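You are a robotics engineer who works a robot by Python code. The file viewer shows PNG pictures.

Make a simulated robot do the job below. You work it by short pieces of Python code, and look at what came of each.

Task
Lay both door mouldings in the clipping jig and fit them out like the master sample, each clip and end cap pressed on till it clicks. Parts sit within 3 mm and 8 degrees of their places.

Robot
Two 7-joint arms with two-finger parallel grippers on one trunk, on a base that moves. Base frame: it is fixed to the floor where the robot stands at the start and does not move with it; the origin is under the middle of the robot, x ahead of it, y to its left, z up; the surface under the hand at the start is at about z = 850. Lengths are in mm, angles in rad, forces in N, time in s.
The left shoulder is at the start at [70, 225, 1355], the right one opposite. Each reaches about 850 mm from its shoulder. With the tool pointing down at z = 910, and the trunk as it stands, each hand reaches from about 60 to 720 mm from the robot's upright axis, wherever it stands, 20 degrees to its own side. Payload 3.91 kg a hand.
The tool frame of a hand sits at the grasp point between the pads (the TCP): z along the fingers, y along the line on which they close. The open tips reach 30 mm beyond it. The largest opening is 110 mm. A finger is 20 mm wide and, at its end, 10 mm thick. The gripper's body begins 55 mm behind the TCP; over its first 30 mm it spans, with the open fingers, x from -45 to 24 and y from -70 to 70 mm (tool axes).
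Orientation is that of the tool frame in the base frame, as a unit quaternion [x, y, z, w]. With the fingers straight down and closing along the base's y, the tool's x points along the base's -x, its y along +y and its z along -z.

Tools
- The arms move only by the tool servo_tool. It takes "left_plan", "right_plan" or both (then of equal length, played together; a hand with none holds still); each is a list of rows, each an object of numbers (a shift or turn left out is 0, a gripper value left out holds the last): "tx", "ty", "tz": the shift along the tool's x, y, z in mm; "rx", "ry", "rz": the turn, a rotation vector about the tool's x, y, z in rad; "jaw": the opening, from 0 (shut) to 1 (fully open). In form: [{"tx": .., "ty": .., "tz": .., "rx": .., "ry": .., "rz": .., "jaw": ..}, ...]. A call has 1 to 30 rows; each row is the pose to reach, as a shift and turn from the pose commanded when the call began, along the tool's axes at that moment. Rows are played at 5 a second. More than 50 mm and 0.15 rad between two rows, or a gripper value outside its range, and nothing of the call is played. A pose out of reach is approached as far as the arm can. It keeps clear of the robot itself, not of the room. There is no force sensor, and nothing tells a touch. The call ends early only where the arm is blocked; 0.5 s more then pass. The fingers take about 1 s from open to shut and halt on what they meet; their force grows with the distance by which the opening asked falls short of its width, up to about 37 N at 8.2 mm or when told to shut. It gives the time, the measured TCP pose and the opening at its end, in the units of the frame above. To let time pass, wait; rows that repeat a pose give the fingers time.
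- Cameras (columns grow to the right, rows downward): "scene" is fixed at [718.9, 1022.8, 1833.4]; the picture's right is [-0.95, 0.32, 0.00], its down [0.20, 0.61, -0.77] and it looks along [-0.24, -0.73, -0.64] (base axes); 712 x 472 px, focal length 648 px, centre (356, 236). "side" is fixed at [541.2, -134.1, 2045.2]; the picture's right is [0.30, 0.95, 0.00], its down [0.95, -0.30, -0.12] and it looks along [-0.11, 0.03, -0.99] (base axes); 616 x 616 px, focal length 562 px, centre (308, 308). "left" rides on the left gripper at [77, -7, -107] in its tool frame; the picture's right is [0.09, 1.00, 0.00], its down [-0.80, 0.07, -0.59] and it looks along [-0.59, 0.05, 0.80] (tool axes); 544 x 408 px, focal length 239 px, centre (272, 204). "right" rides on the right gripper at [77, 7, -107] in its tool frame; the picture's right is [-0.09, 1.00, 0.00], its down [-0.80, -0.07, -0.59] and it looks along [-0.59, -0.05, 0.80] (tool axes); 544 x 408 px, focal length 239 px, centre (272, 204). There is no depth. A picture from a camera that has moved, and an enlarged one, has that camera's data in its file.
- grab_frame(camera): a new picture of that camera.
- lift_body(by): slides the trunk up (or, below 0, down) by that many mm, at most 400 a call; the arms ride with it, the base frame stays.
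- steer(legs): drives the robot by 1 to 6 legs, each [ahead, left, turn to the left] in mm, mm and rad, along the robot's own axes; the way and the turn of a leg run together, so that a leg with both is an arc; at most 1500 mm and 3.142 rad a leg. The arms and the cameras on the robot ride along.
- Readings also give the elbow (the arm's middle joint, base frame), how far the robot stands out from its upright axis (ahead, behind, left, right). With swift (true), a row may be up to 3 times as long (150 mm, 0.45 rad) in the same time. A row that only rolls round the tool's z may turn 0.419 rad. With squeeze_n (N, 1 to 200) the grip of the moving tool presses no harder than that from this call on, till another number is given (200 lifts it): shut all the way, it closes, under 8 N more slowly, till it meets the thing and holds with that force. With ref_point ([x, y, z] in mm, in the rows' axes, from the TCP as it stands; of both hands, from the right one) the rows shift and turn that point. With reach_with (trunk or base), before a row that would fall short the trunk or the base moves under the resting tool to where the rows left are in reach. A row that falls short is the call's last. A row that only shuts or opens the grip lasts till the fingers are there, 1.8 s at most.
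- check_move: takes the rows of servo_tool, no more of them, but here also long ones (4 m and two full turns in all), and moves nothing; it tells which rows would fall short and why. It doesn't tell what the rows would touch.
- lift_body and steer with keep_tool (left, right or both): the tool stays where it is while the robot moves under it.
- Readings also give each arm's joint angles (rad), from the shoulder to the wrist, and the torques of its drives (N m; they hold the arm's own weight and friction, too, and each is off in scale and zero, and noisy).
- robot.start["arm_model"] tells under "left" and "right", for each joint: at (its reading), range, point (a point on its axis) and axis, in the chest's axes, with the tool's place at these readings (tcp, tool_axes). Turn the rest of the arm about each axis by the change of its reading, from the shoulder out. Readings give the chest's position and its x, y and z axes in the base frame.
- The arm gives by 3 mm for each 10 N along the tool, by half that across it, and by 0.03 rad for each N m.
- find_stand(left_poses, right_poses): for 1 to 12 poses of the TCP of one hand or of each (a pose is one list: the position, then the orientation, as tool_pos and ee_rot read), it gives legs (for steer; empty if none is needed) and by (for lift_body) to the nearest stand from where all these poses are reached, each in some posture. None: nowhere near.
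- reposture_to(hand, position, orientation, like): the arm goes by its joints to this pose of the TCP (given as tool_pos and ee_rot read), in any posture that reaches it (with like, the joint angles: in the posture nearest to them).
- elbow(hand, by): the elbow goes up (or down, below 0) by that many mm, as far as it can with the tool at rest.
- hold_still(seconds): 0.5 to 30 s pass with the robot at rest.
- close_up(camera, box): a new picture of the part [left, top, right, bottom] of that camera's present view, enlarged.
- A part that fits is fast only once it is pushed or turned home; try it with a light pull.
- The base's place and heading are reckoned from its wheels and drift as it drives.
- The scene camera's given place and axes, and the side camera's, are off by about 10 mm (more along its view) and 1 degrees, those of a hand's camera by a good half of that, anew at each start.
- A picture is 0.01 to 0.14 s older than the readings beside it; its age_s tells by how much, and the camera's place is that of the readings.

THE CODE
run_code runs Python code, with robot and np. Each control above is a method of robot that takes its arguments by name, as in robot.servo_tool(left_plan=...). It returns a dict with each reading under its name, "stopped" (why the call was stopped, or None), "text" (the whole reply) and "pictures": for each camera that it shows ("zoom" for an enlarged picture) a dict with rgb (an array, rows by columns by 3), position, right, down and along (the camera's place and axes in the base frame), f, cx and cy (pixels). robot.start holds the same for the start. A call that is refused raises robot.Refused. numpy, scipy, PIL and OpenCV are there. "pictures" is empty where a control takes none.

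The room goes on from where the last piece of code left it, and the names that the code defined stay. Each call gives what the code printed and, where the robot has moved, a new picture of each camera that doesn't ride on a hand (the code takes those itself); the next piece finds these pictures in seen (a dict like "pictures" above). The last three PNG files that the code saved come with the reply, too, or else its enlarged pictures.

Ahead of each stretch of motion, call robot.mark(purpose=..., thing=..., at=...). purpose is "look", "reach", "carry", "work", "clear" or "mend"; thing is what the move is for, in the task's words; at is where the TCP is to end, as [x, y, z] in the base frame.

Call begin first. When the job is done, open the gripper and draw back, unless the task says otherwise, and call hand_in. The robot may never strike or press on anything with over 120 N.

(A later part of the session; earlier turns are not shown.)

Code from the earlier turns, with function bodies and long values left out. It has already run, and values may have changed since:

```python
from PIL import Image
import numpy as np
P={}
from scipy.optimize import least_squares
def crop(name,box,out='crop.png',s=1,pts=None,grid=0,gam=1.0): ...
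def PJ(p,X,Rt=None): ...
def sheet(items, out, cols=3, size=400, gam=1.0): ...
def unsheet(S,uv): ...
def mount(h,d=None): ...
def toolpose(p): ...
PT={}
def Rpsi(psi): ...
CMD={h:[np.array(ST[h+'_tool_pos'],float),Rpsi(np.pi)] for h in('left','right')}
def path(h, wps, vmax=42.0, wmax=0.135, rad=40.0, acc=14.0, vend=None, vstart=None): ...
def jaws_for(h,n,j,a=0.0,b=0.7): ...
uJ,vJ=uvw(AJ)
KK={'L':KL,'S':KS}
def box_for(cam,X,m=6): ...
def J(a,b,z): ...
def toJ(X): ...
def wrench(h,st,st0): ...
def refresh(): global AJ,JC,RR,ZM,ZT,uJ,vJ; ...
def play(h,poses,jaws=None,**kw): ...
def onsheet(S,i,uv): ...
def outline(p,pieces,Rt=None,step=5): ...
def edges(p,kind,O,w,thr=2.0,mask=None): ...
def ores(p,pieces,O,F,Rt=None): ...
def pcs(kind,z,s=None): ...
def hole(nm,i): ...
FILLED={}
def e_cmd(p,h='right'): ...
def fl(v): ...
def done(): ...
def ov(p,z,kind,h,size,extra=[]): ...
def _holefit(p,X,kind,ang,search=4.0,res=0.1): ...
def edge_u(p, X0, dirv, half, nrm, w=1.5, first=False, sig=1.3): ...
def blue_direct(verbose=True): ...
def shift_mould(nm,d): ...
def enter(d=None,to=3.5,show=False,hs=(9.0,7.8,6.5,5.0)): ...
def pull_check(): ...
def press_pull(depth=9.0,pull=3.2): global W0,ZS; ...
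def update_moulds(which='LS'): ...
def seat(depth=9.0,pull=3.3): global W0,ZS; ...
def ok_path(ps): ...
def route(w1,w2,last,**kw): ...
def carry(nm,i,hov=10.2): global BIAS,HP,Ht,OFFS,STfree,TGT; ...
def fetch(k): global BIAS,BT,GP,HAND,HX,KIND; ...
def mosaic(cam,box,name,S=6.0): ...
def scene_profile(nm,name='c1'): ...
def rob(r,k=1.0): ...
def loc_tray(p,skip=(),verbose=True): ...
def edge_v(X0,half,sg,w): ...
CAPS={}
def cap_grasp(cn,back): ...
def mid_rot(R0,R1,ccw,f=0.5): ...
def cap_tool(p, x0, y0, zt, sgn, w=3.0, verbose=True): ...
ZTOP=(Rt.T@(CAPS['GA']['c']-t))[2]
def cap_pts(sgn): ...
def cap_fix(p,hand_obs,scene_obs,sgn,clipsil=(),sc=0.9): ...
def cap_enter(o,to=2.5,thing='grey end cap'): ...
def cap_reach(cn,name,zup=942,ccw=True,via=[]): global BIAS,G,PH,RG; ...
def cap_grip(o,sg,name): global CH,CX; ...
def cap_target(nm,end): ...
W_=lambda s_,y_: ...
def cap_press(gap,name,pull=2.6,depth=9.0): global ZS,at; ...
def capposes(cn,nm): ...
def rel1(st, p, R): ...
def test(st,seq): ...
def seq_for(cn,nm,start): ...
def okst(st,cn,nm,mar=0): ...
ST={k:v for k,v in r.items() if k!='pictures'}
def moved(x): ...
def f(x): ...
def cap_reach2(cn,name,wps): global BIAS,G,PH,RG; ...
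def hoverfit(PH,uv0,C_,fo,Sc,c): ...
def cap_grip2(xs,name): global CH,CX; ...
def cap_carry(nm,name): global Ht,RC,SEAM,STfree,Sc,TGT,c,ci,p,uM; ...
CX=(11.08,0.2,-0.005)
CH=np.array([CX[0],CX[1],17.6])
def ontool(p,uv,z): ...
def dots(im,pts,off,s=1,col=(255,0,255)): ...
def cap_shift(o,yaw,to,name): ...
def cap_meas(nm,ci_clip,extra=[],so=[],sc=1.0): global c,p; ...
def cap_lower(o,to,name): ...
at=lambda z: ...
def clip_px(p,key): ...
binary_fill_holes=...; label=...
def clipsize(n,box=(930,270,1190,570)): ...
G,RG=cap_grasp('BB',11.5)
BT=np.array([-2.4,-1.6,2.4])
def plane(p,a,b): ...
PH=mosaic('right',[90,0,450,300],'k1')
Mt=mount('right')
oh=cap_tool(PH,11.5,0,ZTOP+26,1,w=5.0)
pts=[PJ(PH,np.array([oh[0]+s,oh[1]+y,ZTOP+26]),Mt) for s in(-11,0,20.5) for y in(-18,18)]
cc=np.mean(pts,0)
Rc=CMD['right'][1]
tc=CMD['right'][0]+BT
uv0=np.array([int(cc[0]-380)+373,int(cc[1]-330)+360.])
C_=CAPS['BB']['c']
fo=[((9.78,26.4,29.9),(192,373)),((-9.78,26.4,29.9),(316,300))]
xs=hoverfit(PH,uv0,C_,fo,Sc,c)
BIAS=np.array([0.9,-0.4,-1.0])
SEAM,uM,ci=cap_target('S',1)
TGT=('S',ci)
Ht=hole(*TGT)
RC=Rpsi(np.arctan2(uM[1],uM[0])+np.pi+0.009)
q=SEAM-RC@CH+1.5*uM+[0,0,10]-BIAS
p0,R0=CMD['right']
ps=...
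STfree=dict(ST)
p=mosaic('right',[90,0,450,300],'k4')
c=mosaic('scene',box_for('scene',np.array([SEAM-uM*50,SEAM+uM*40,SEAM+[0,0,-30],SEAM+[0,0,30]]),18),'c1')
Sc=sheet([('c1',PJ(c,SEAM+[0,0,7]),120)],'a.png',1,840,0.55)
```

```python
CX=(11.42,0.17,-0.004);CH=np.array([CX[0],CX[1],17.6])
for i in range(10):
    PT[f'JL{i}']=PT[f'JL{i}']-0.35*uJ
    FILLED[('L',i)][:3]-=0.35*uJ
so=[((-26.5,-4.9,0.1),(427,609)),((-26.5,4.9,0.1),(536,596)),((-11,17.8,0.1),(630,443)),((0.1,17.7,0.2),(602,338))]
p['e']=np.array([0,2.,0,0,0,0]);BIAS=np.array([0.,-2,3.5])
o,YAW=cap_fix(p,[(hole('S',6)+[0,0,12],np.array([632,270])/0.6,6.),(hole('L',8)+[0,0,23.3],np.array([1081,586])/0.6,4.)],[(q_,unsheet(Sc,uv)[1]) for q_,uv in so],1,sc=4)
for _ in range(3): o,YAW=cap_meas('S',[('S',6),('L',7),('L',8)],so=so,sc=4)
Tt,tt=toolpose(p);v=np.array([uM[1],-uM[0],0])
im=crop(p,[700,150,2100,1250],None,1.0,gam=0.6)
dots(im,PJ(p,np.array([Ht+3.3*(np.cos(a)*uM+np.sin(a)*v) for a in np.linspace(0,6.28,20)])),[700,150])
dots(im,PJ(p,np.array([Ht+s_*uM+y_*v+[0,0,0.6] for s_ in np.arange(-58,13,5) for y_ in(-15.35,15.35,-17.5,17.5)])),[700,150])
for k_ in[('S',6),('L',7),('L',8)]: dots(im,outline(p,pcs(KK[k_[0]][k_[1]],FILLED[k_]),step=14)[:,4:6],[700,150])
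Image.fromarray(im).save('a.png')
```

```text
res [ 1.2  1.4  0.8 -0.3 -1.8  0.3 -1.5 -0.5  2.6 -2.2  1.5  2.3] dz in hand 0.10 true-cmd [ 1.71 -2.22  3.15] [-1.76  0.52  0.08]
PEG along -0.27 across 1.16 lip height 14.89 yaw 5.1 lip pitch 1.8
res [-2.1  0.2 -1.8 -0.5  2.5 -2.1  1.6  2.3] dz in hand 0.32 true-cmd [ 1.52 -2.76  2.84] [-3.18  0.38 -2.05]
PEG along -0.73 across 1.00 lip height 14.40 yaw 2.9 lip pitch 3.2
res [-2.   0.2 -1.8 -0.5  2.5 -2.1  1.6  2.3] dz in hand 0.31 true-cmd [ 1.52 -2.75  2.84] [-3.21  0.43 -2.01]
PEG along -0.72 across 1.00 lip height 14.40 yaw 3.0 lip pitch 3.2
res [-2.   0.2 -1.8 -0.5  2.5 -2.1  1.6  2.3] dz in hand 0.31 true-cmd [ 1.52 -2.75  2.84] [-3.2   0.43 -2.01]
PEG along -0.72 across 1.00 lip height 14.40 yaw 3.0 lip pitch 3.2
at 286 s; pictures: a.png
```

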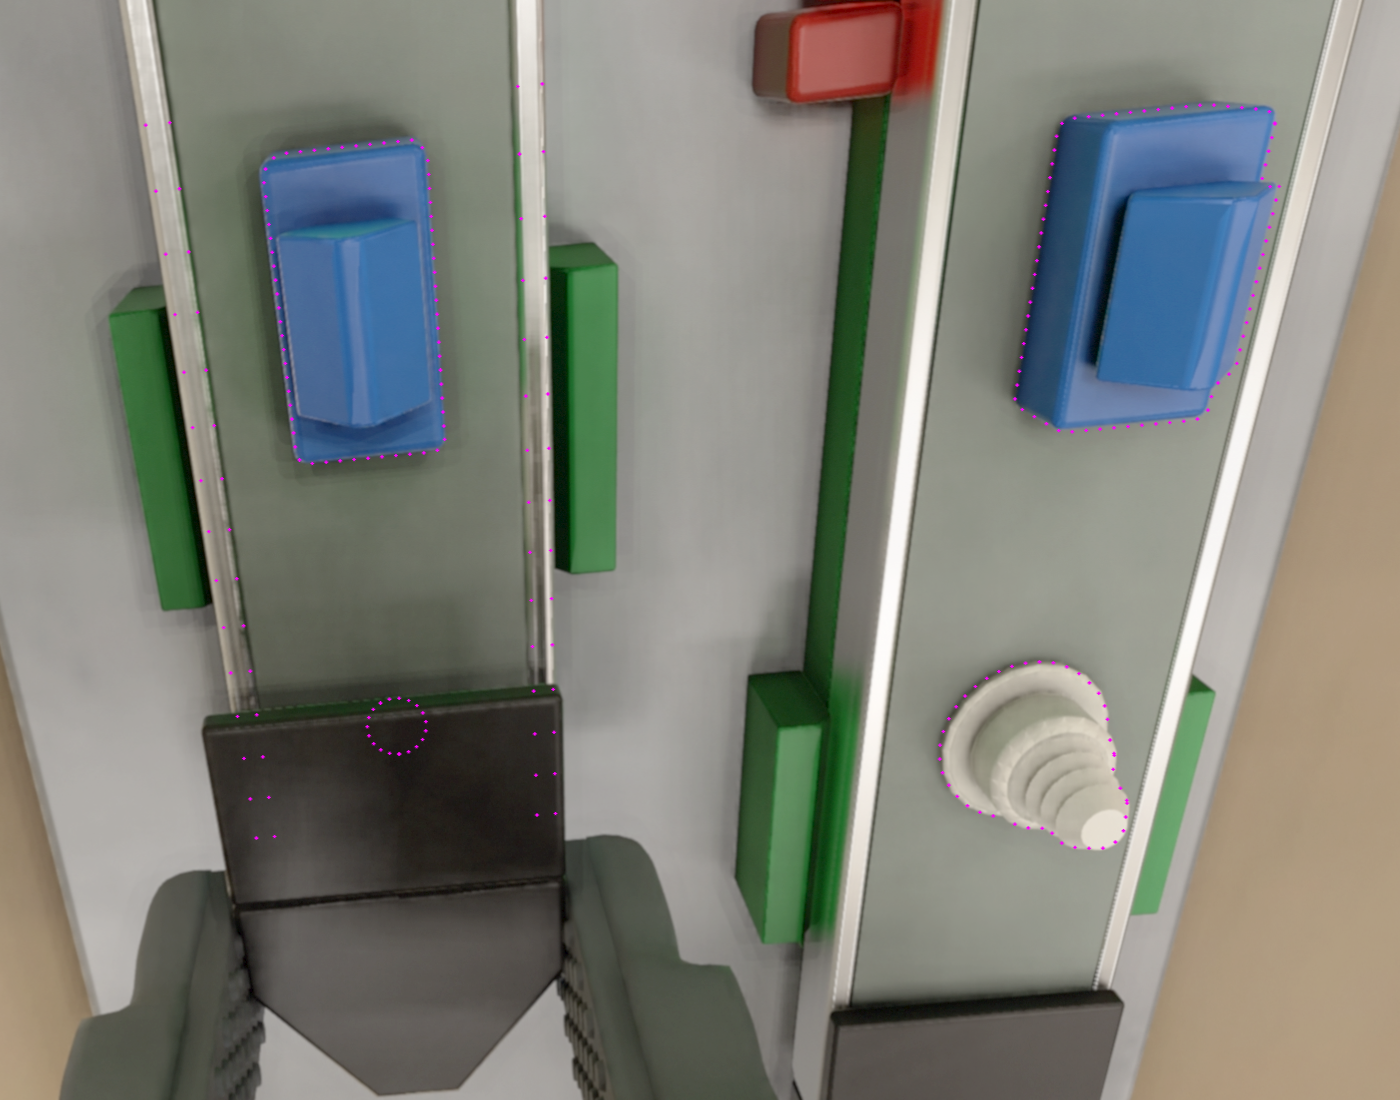

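```python
p0,R0=CMD['right'];BIAS=tt-p0;d=1.4*uM-0.9*v
robot.mark(purpose='carry',thing='black end cap',at=fl(p0+d-[0,0,13.5]))
r=play('right',[(p0+d,R0),(p0+d-[0,0,2.5],R0),(p0+d-[0,0,5.2],R0)]);print('F',wrench('right',ST,STfree)[0]);STfree=dict(ST)
p=mosaic('right',[90,0,450,300],'k4');p['e']=e_cmd(p)
c=mosaic('scene',box_for('scene',np.array([SEAM-uM*50,SEAM+uM*40,SEAM+[0,0,-30],SEAM+[0,0,30]]),18),'c1')
Sc=sheet([('c1',PJ(c,SEAM+[0,0,7]),120)],'a.png',1,840,0.55)
for _ in range(3): o,YAW=cap_meas('S',[('S',6),('L',7),('L',8)],sc=1.0)
Tt,tt=toolpose(p);cp=cap_pts(1)
for q_,uv in so: print(q_,onsheet(Sc,0,PJ(c,tt+Tt@cp(*q_))))
```

```text
t=286.6 rows=3 right pos=[403.3 302.3 914. ] -cmd=[  6.03 -10.99  -0.11] rot(mrad)=[ -1.51  -1.32 -20.01] grip=34.8 stopped=None
   q [1.346, 0.194, -1.819, 1.084, -1.21, -0.066, 1.899] tau [17.68, 0.08, 5.57, 1.19, 0.26, -0.12, 0.09] chest [4.9, -51.6, 1352.6]
F [ 4.87  2.86 -7.15 -0.86  1.17  0.07]
res [] dz in hand 0.00 true-cmd [ 0.88 -3.05  1.59] [-2.82 -2.7  -2.59]
PEG along 0.10 across -0.44 lip height 8.25 yaw 2.4 lip pitch 2.4
res [] dz in hand 0.00 true-cmd [ 0.87 -3.04  1.34] [-2.93 -2.61 -2.45]
PEG along 0.11 across -0.45 lip height 8.01 yaw 2.5 lip pitch 2.5
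res [] dz in hand 0.00 true-cmd [ 0.87 -3.05  1.45] [-2.99 -2.65 -2.48]
PEG along 0.10 across -0.45 lip height 8.11 yaw 2.5 lip pitch 2.6
(-26.5, -4.9, 0.1) [437.1  660.06]
(-26.5, 4.9, 0.1) [546.22 645.81]
(-11, 17.8, 0.1) [648.8  489.84]
(0.1, 17.7, 0.2) [618.98 394.01]
at 287 s; pictures: scene, side, a.png
```

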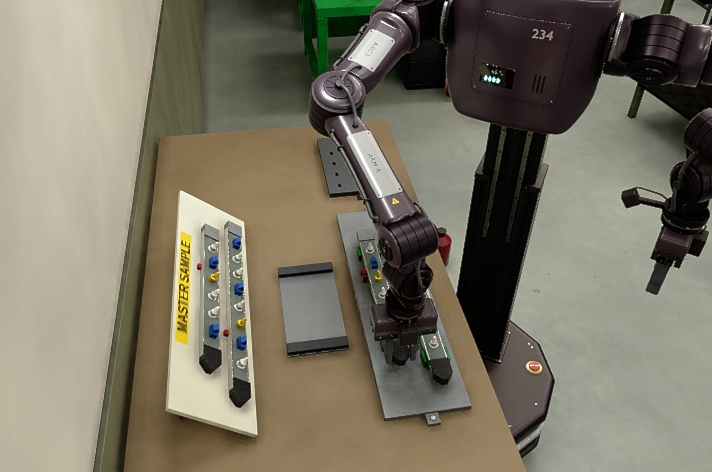

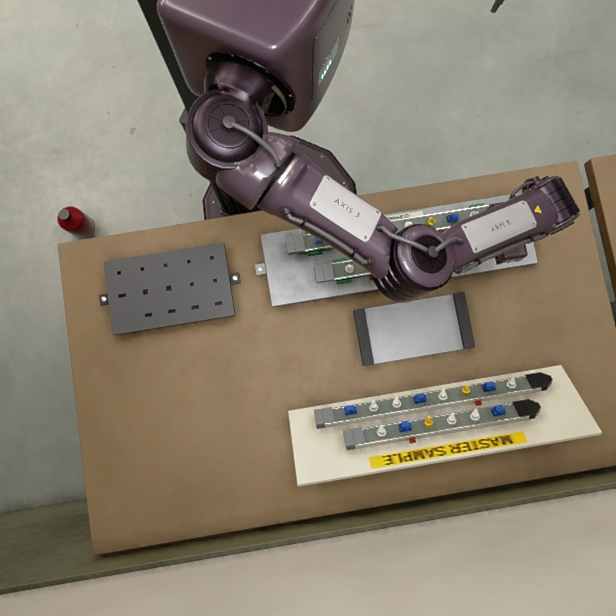

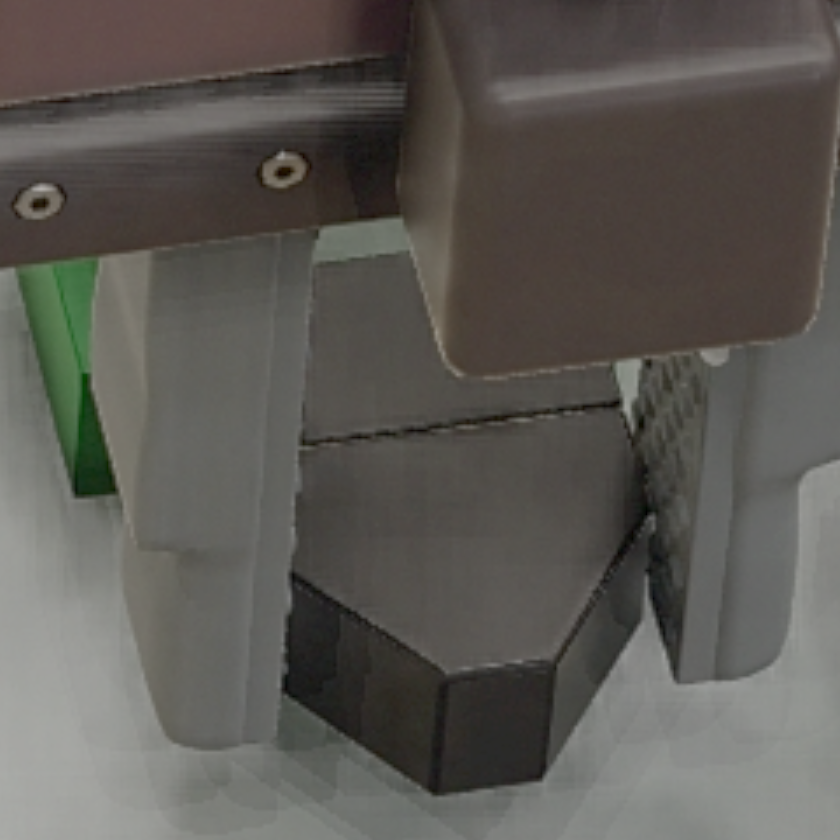

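```python
so=[((-26.5,-4.9,0.1),(444,673)),((-26.5,4.9,0.1),(553,661)),((-11,17.8,0.1),(648,513)),((0.1,17.7,0.2),(619,404))]
for _ in range(2): o,YAW=cap_meas('S',[('S',6),('L',7),('L',8)],so=so,sc=2.0)
Tt,tt=toolpose(p);BIAS=tt-CMD['right'][0];print(cap_tool(p,CX[0],CX[1],17.6,1))
assert abs(o[0])<0.9 and abs(o[1])<1.0 and 5<o[2]<9
p0,R0=CMD['right'];d=-0.7*(o[0]*uM+o[1]*v)
robot.mark(purpose='work',thing='black end cap',at=fl(p0+d-[0,0,o[2]-0.85]))
r=play('right',[(p0+d+[0,0,z-o[2]],R0) for z in(5.0,2.8)]);print('F',wrench('right',ST,STfree)[0])
p=mosaic('right',[90,0,450,300],'k5');p['e']=e_cmd(p)
c=mosaic('scene',box_for('scene',np.array([SEAM-uM*50,SEAM+uM*40,SEAM+[0,0,-30],SEAM+[0,0,30]]),18),'c1')
for _ in range(3): o,YAW=cap_meas('S',[('S',6),('L',7),('L',8)],sc=1.5)
Sc=sheet([('c1',PJ(c,SEAM+[0,0,7]),120),('k5',np.array([1090,1000.]),280)],'a.png',2,720,0.55)
for s_,y_ in[(26.5,4.9),(26.5,-4.9),(11,-17.8),(0,-17.7)]: print('seated would be',onsheet(Sc,0,PJ(c,SEAM+s_*uM+y_*v)))
```

```text
res [-1.8  1.2 -1.8  0.   1.7 -4.   1.2  2.3] dz in hand 0.87 true-cmd [ 0.74 -2.86  1.08] [-3.59 -2.34 -0.91]
PEG along 0.83 across -0.57 lip height 6.89 yaw 4.1 lip pitch 3.2
res [-1.8  1.2 -1.8  0.   1.7 -4.   1.2  2.3] dz in hand 0.91 true-cmd [ 0.75 -2.86  1.15] [-3.66 -2.35 -1.  ]
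PEG along 0.85 across -0.57 lip height 6.92 yaw 4.0 lip pitch 3.3
cap in tool: seam x 11.50 y 0.15 yaw -6.7 mrad width 35.80 lip 19.42 (z top 17.60)
(np.float64(11.500000000000004), np.float64(0.15000000000000213), np.float64(-0.006666666666666623))
t=287.2 rows=2 right pos=[403.2 302.8 910.8] -cmd=[ 5.62 -9.84  0.81] rot(mrad)=[ -1.32   1.51 -20.01] grip=34.8 stopped=None
   q [1.339, 0.194, -1.822, 1.075, -1.203, -0.066, 1.892] tau [17.92, -0.18, 5.56, 0.46, 0.04, -0.15, 0.01] chest [4.9, -51.1, 1352.6]
F [-5.28 -2.39  1.31  0.94 -1.36 -0.07]
res [] dz in hand 0.00 true-cmd [ 1.34 -2.72  1.38] [-2.34 -1.09 -4.01]
PEG along -0.10 across 0.29 lip height 3.91 yaw 1.0 lip pitch 2.2
res [] dz in hand 0.00 true-cmd [ 1.35 -2.72  1.36] [-2.38 -1.08 -4.15]
PEG along -0.09 across 0.30 lip height 3.89 yaw 0.9 lip pitch 2.2
res [] dz in hand 0.00 true-cmd [ 1.35 -2.72  1.36] [-2.38 -1.08 -4.15]
PEG along -0.09 across 0.30 lip height 3.89 yaw 0.9 lip pitch 2.2
seated would be [365.53 609.61]
seated would be [458.77 597.4 ]
seated would be [546.91 463.94]
seated would be [522.03 382.08]
at 287 s; pictures: scene, side, a.png
```

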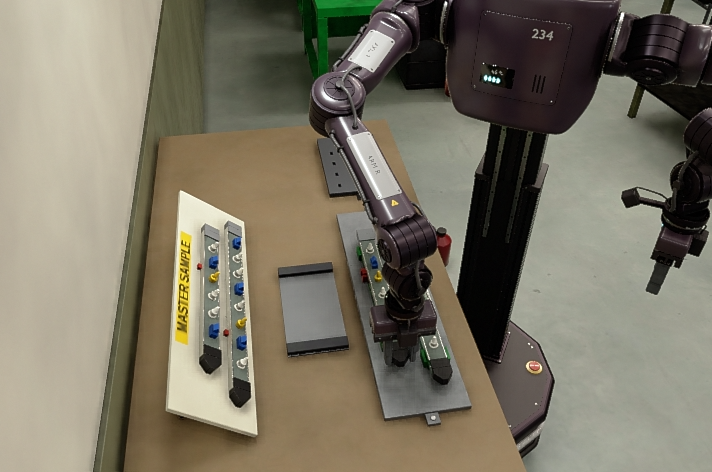

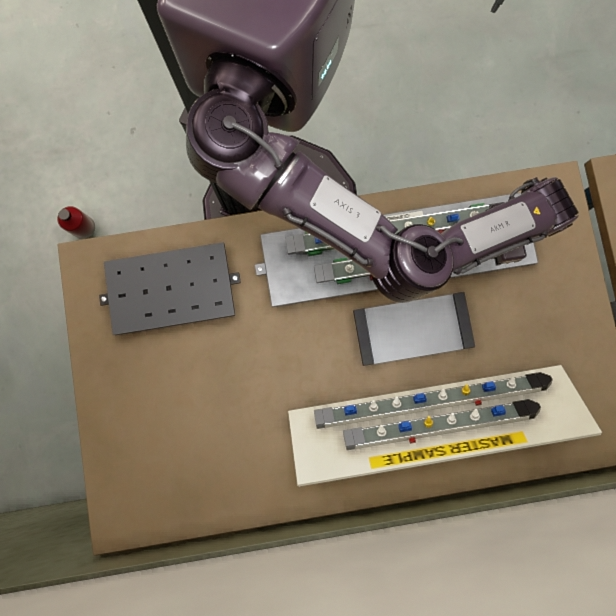

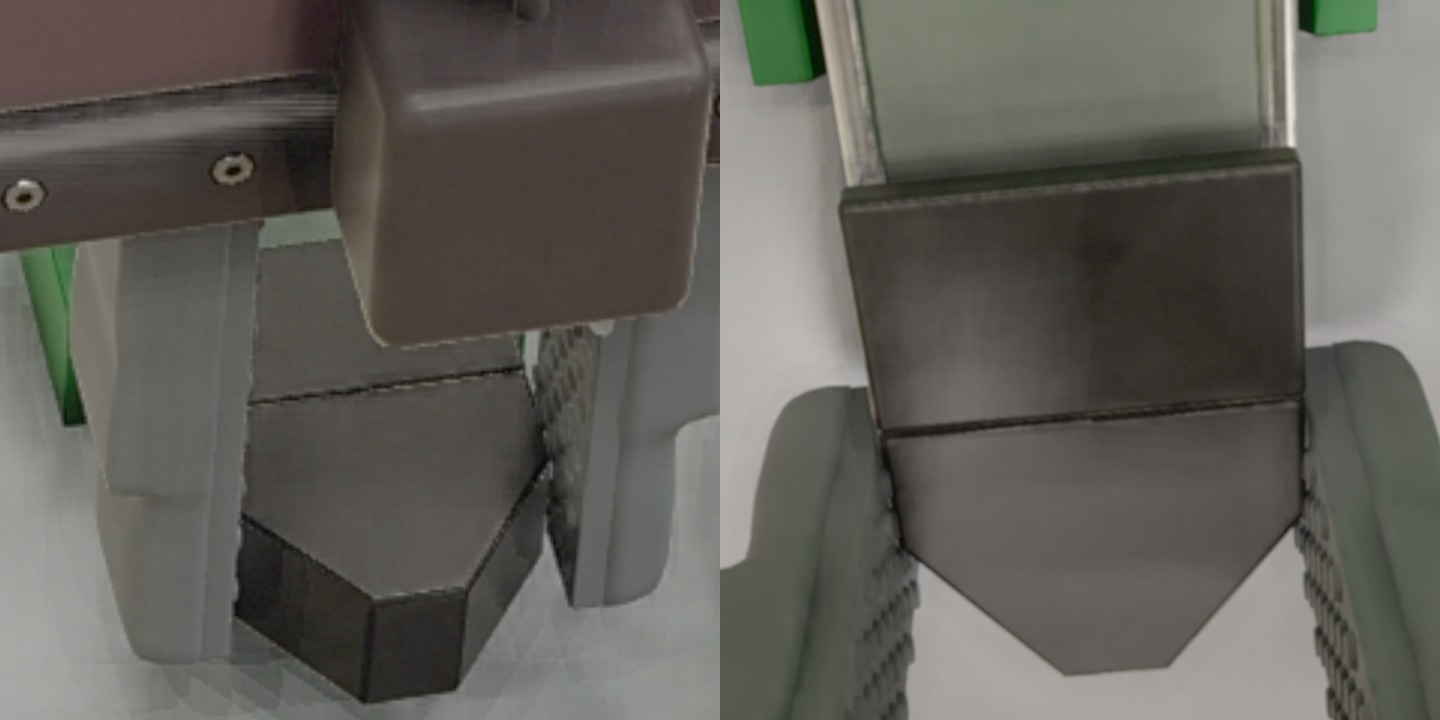

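```python
p0,R0=CMD['right'];ZS=p0[2]-2.0;at=lambda z:(np.r_[p0[:2],ZS+z],R0)
robot.mark(purpose='work',thing='black end cap',at=fl(at(0)[0]))
r=play('right',[at(-1),at(-5),at(-7.8)]);print('F',wrench('right',ST,STfree)[0])
scene_profile('S',name=mosaic('scene',box_for('scene',np.array([hole('S',i) for i in range(8)]),12),'c1') and 'c1')
p=mosaic('right',[90,0,450,300],'k6');print(cap_tool(p,CX[0],CX[1],17.6,1))
c=mosaic('scene',box_for('scene',np.array([SEAM-uM*50,SEAM+uM*40,SEAM+[0,0,-30],SEAM+[0,0,30]]),18),'c2')
Sc=sheet([('c2',PJ(c,SEAM+[0,0,7]),120),('k6',np.array([1090,1000.]),280)],'a.png',2,720,0.55)
def bluesize(n,box=(900,230,1220,680)):
    g_=P[n]['rgb'][box[1]:box[3],box[0]:box[2]].astype(float);m_=(g_[...,2]-g_[...,1])>12
    lb,_=label(binary_fill_holes(m_));k_=lb==np.argmax(np.bincount(lb.ravel())[1:])+1;yy,xx=np.nonzero(k_);print(n,'clip centre %.2f %.2f size %.2f'%(xx.mean(),yy.mean(),np.sqrt(k_.sum())))
for n in('k4','k5','k6'): bluesize(n)
```

```text
t=288.0 rows=3 right pos=[403.8 302.3 907.4] -cmd=[  6.22 -10.34   7.21] rot(mrad)=[ -2.82   0.19 -20.01] grip=34.8 stopped=None
   q [1.332, 0.178, -1.824, 1.042, -1.201, -0.058, 1.876] tau [11.24, -0.6, 2.39, -0.02, 1.1, -0.57, 0.04] chest [2.1, -55.0, 1354.3]
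F [-9.16 -5.68 19.39  1.31 -1.34 -0.04]
scene: seated clips rose [(1, 1.77, 48), (2, 0.6, 57), (3, 0.55, 62), (4, 0.95, 56)]
cap in tool: seam x 11.48 y 0.17 yaw -6.7 mrad width 35.76 lip 19.44 (z top 17.60)
(np.float64(11.480000000000002), np.float64(0.1700000000000017), np.float64(-0.006666666666666722))
k4 clip centre 136.24 216.74 size 235.25
k5 clip centre 143.52 225.89 size 241.18
k6 clip centre 140.41 228.89 size 244.16
at 288 s; pictures: scene, side, a.png
```

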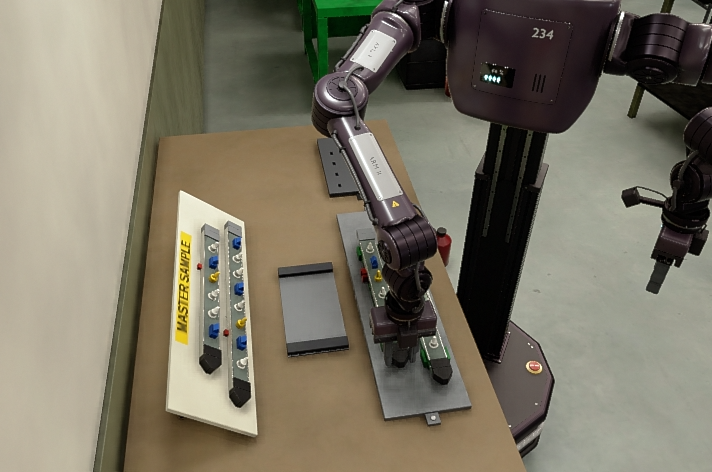

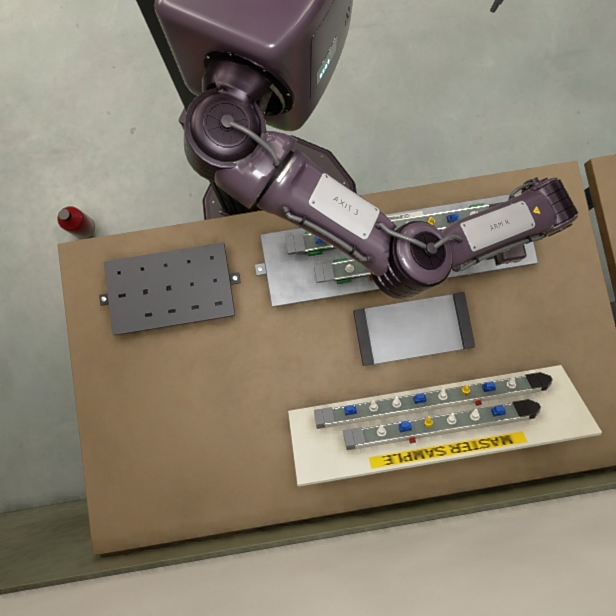

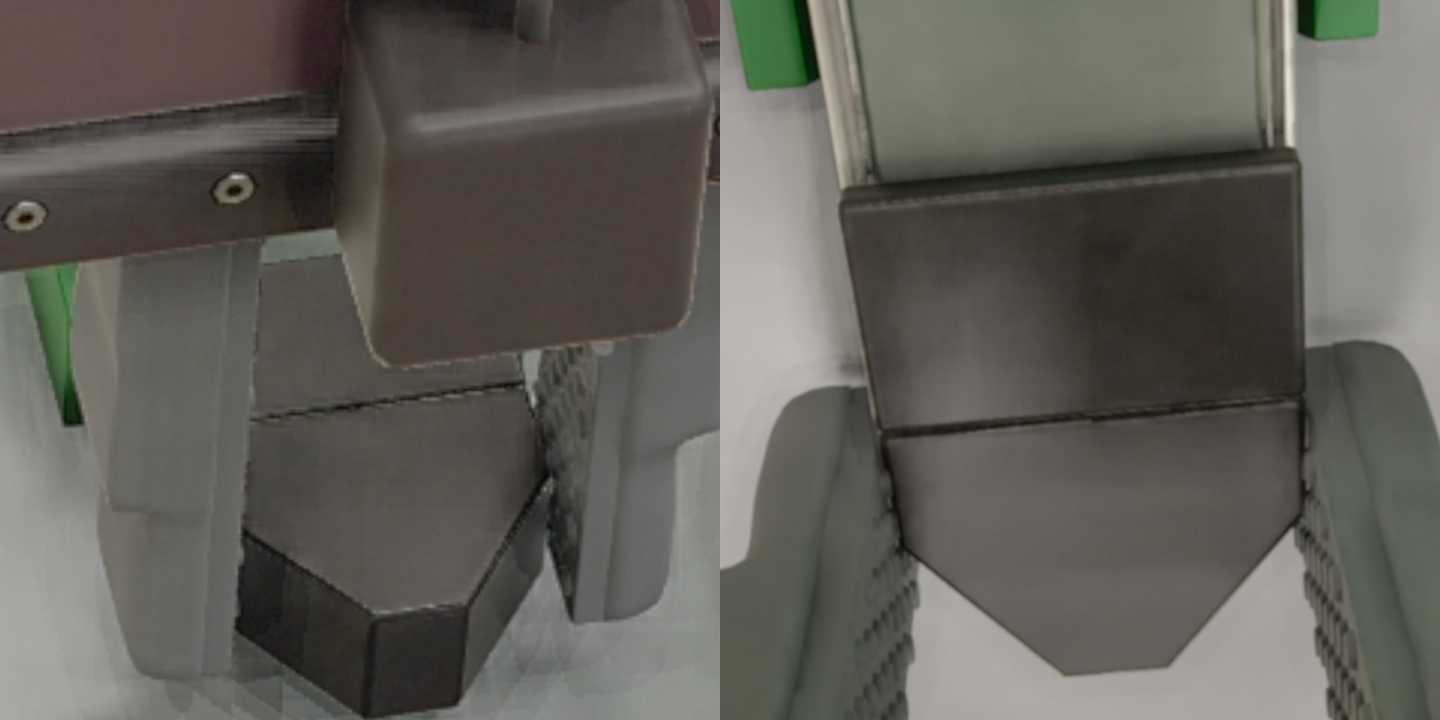

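```python
r=play('right',[at(-3),at(1.2),at(3.6)]);print('F',wrench('right',ST,STfree)[0])
scene_profile('S',name=mosaic('scene',box_for('scene',np.array([hole('S',i) for i in range(8)]),12),'c1') and 'c1')
p=mosaic('right',[90,0,450,300],'k7');print(cap_tool(p,CX[0],CX[1],17.6,1))
c=mosaic('scene',box_for('scene',np.array([SEAM-uM*50,SEAM+uM*40,SEAM+[0,0,-30],SEAM+[0,0,30]]),18),'c3')
Sc=sheet([('c3',PJ(c,SEAM+[0,0,7]),120),('k7',np.array([1090,1000.]),280)],'a.png',2,720,0.55)
for n in('k5','k6','k7'): bluesize(n)
```

```text
t=289.1 rows=3 right pos=[404.4 302.5 910.6] -cmd=[  6.82 -10.14  -0.99] rot(mrad)=[  8.47  -0.56 -20.01] grip=34.8 stopped=None
   q [1.337, 0.199, -1.815, 1.084, -1.199, -0.075, 1.892] tau [19.34, 0.32, 6.44, 1.09, -0.01, -0.16, 0.14] chest [4.4, -51.5, 1353.8]
F [ 0.29  0.62 -4.32  0.08 -0.07  0.05]
scene: seated clips rose [(1, 0.15, 55), (2, -0.49, 58), (3, -0.09, 62), (4, 0.56, 57)]
cap in tool: seam x 11.53 y 0.17 yaw -5.6 mrad width 35.76 lip 19.44 (z top 17.60)
(np.float64(11.530000000000001), np.float64(0.1700000000000017), np.float64(-0.005555555555555536))
k5 clip centre 143.52 225.89 size 241.18
k6 clip centre 140.41 228.89 size 244.16
k7 clip centre 140.51 228.96 size 244.42
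at 289 s; pictures: scene, side, a.png
```

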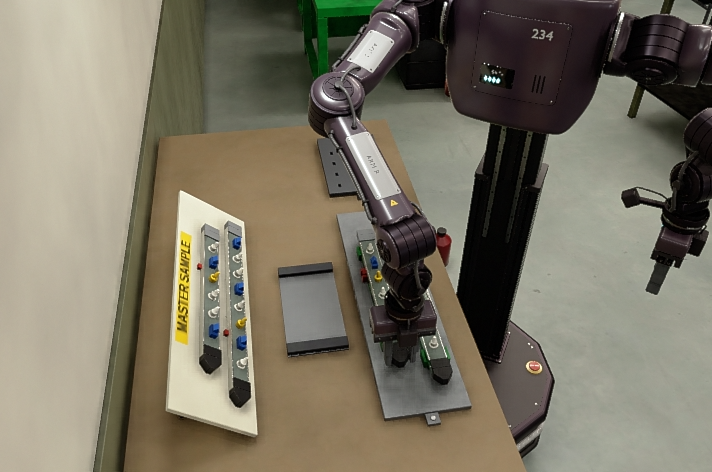

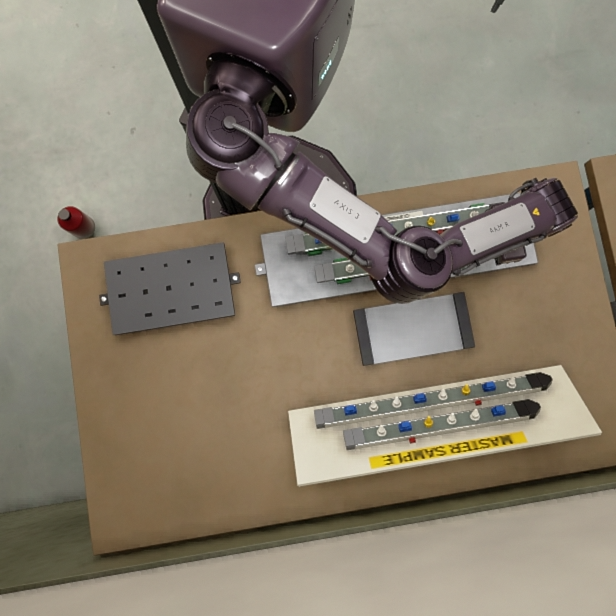

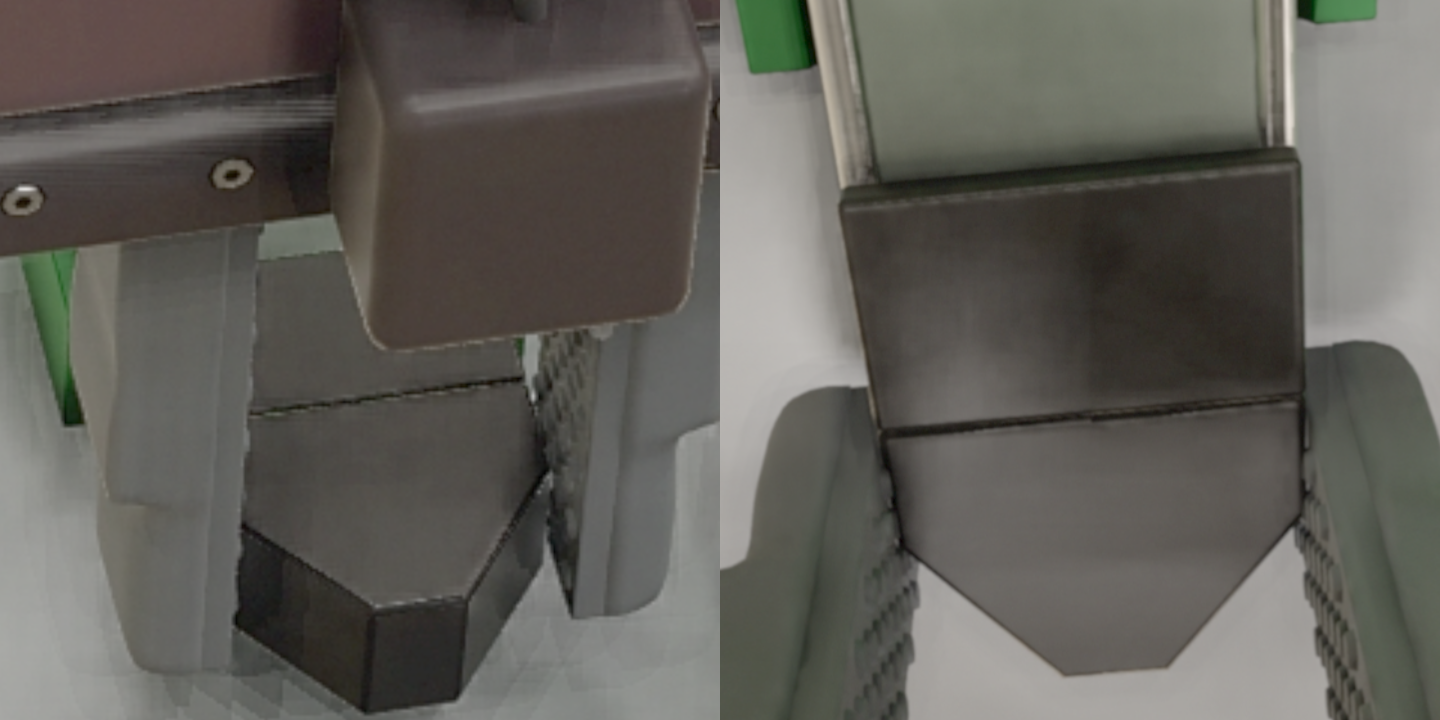

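```python
end=np.array([410,-190,1010.]);robot.mark(purpose='clear',thing='black end cap',at=fl(end))
r=play('right',[at(0.8),at(-0.6),at(-0.6)],[None,None,52.]);FILLED[TGT]=np.zeros(6)
p0,R0=CMD['right']
ps=path('right',[(np.r_[p0[:2],978],R0,18),(np.array([435,60,1000.]),None,150),(end,Rpsi(np.radians(305)))],vmax=47,acc=13)
print(len(ps),np.round([p_[0] for p_ in ps[:5]],0))
r=play('right',ps,jaws_for('right',len(ps),80.,0.3,0.8))
Xs=np.array([J(u_,v_,z_) for u_ in(-255,255) for v_ in(-30,105) for z_ in(860,915)])
s=mosaic('side',box_for('side',Xs,4),'sF');c=mosaic('scene',box_for('scene',Xs,4),'cF')
print(s['rgb'].shape,c['rgb'].shape)
crop(s,[0,0,3000,3000],'a.png',1.0,gam=0.8);crop(c,[0,0,3000,3000],'b.png',1.1,gam=0.8)
```

```text
t=290.2 rows=3 right pos=[404.8 301.9 907.1] -cmd=[  7.22 -10.74  -0.29] rot(mrad)=[ -6.96   1.88 -20.01] grip=51.6 stopped=None
   q [1.33, 0.183, -1.819, 1.051, -1.204, -0.063, 1.88] tau [18.72, 0.45, 5.33, 1.18, 0.06, -0.1, 0.01] chest [4.0, -51.5, 1353.9]
16 [[398. 313. 915.]
 [398. 313. 934.]
 [398. 312. 966.]
 [403. 276. 981.]
 [410. 231. 985.]]
t=294.6 rows=16 right pos=[ 404.8 -197.7 1013. ] -cmd=[-5.2 -7.7  3. ] rot(mrad)=[ -3.62  -2.62 -21.04] grip=79.8 stopped=None
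   q [1.375, 2.215, -1.859, 2.491, -1.197, -0.276, 0.457] tau [-2.67, 2.78, 3.4, 2.66, 0.17, -0.25, 0.06] chest [4.0, -54.8, 1353.6]
(681, 1579, 3) (1255, 765, 3)
at 295 s; pictures: scene, side, a.png, b.png
```

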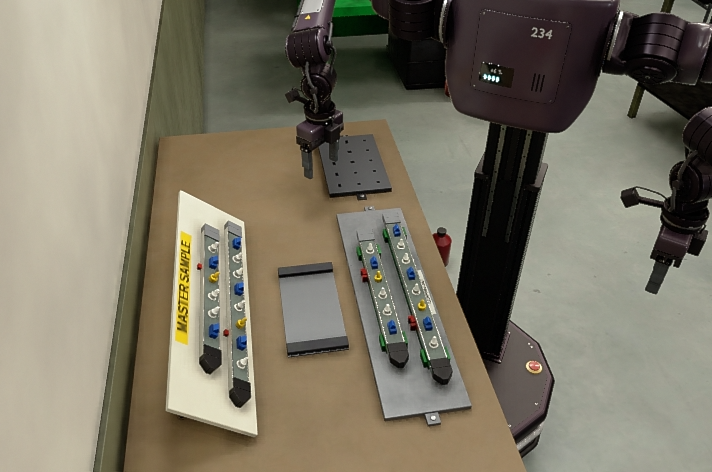

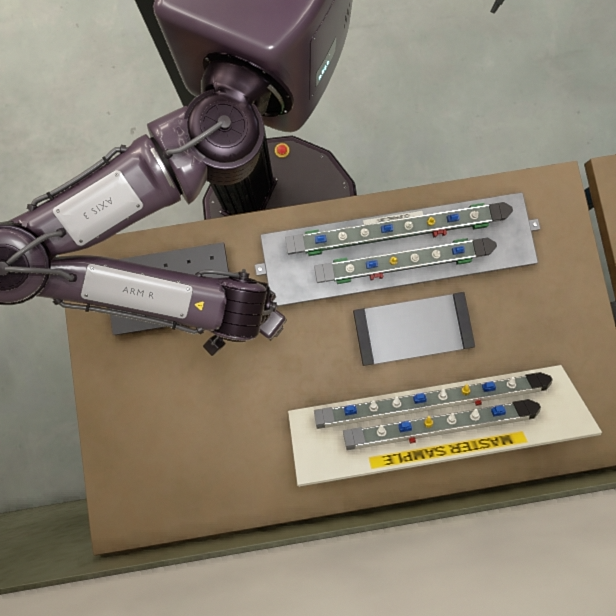

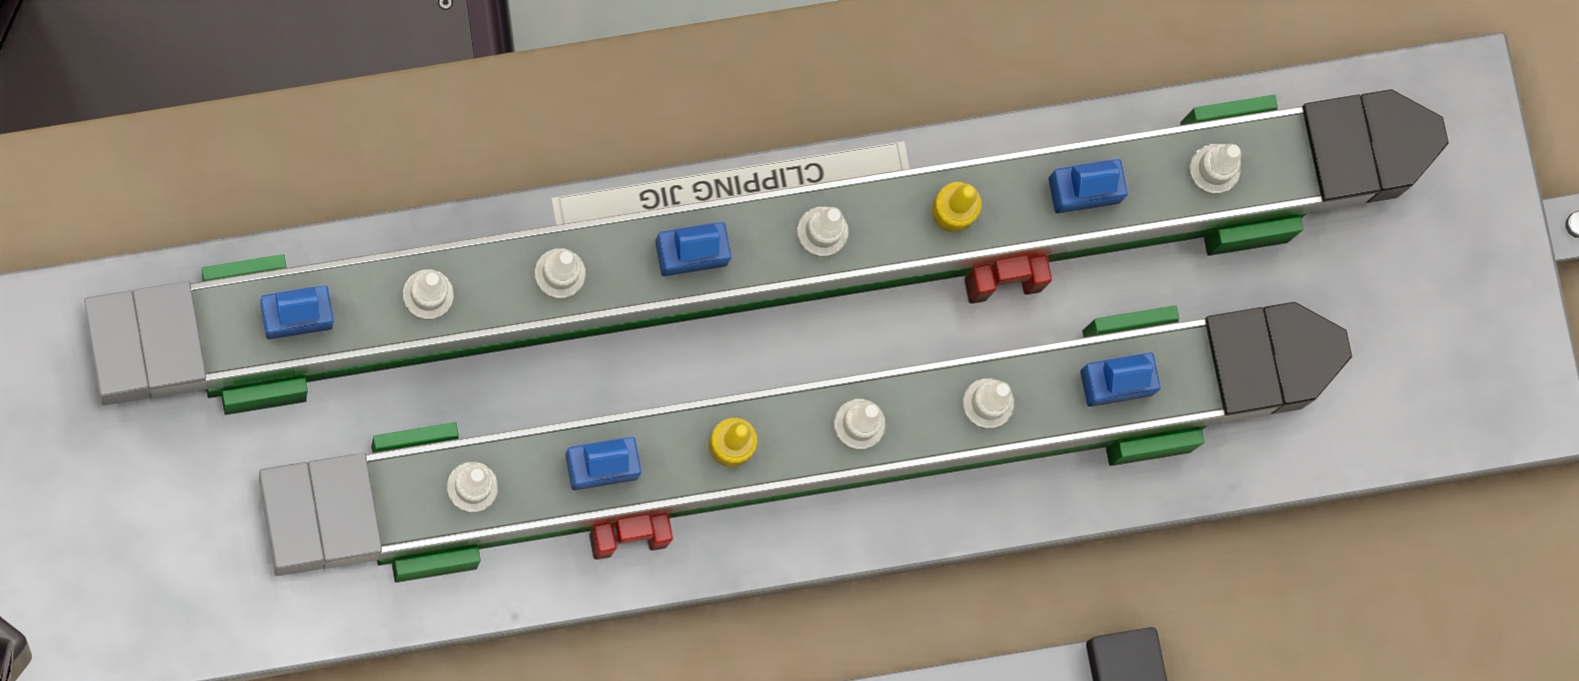

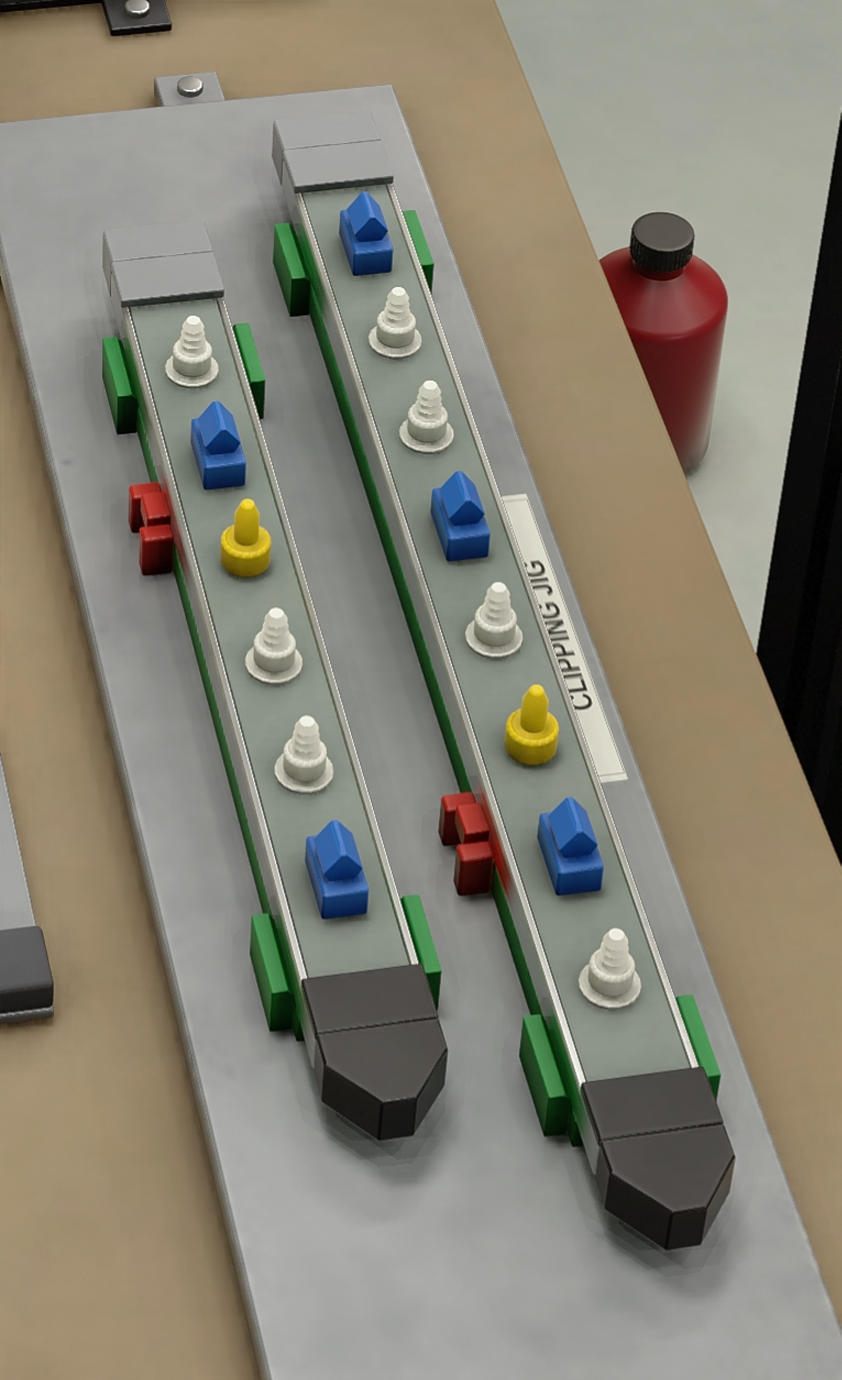

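```python
for (m,i),z0_ in sorted(FILLED.items()):
    kd=KK[m][i]
    if kd=='c': continue
    z=z0_.copy()
    for w in(6,3):
        dat=[]
        for q_ in(s,c):
            O=outline(q_,pcs(kd,z),step=4);O,F=edges(q_,kd,O,w);dat.append((q_,O,F))
        def f(x):
            zz=z0_.copy();zz[:3]+=x;return np.concatenate([ores(q_,pcs(kd,zz),O,F) for q_,O,F in dat]+[x*0.05])
        sol=least_squares(f,z[:3]-z0_[:3],loss='soft_l1',f_scale=0.7);z[:3]=z0_[:3]+sol.x
    print(m,i,kd,'along %.1f across %.1f height %.1f'%(toJ(z[:3])[0],toJ(z[:3])[1],z[2]-ZM),[len(d_[1]) for d_ in dat])
items=[]
for m in'LS':
    for e_ in(-1,1):
        S_,u_,_=cap_target(m,e_);items.append((m,e_,S_,u_))
Sx=sheet([(n,PJ(P[n],S_+e_*3*u_-[0,0,3]),105) for n in('cF','sF') for m,e_,S_,u_ in items],'a.png',4,400,0.6)
im=np.array(Image.open('a.png'))
for k_,n in enumerate(('cF','sF')):
    for j,(m,e_,S_,u_) in enumerate(items):
        v_=np.array([u_[1],-u_[0],0]);dots(im,[onsheet(Sx,4*k_+j,PJ(P[n],S_-e_*a*u_+b*v_)) for a in(0,20.4) for b in(-18,18)],[0,0])
Image.fromarray(im).save('a.png')
sm=mosaic('side',[285,185,605,490],'mF',S=4.5);crop(sm,[0,0,3000,3000],'b.png',0.9,gam=0.85)
```

```text
L 1 b along -165.0 across -0.5 height 0.3 [45, 42]
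L 2 w along -118.0 across -0.4 height 0.8 [34, 44]
L 3 w along -70.8 across -0.3 height 0.8 [32, 44]
L 4 b along -23.7 across -0.2 height 0.2 [45, 46]
L 5 w along 23.5 across -0.1 height 0.7 [31, 45]
L 6 y along 70.7 across -0.1 height 0.2 [36, 49]
L 7 b along 117.8 across 0.1 height 0.1 [46, 53]
L 8 w along 164.9 across 0.1 height 0.7 [34, 48]
S 1 w along -114.5 across 70.1 height 0.9 [40, 43]
S 2 b along -68.3 across 70.1 height 0.3 [45, 43]
S 3 y along -22.4 across 70.1 height 0.4 [39, 48]
S 4 w along 23.5 across 70.2 height 0.8 [32, 47]
S 5 w along 69.6 across 70.2 height 0.8 [30, 46]
S 6 b along 115.6 across 70.2 height 0.2 [46, 48]
at 295 s; pictures: a.png, b.png
```

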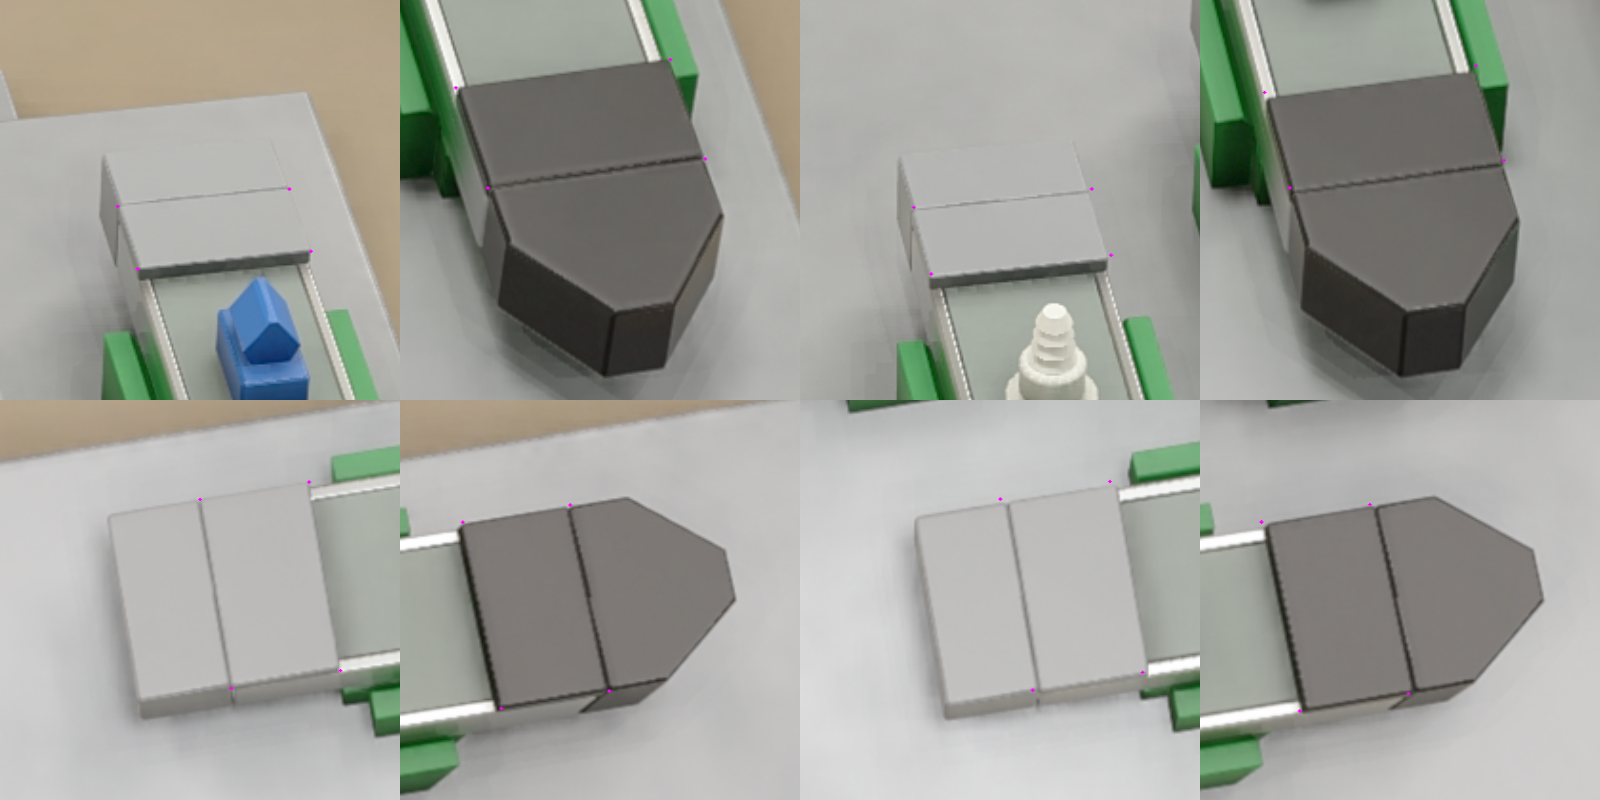

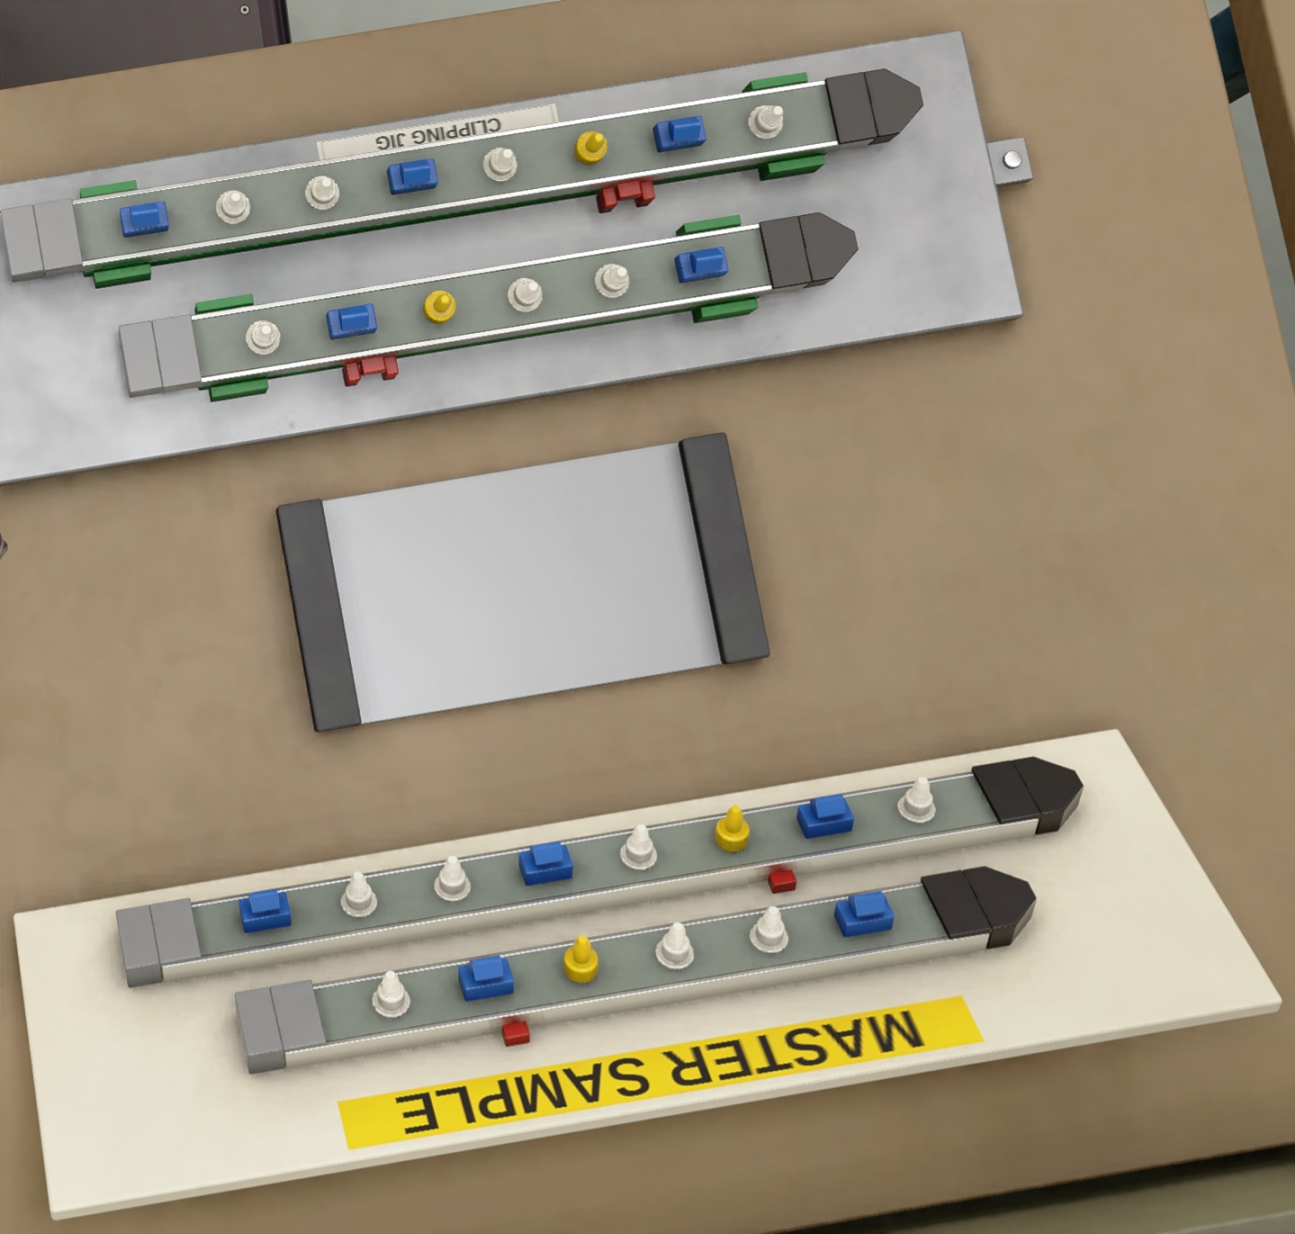

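Request:
hand_in()

```text
Handed in.
```

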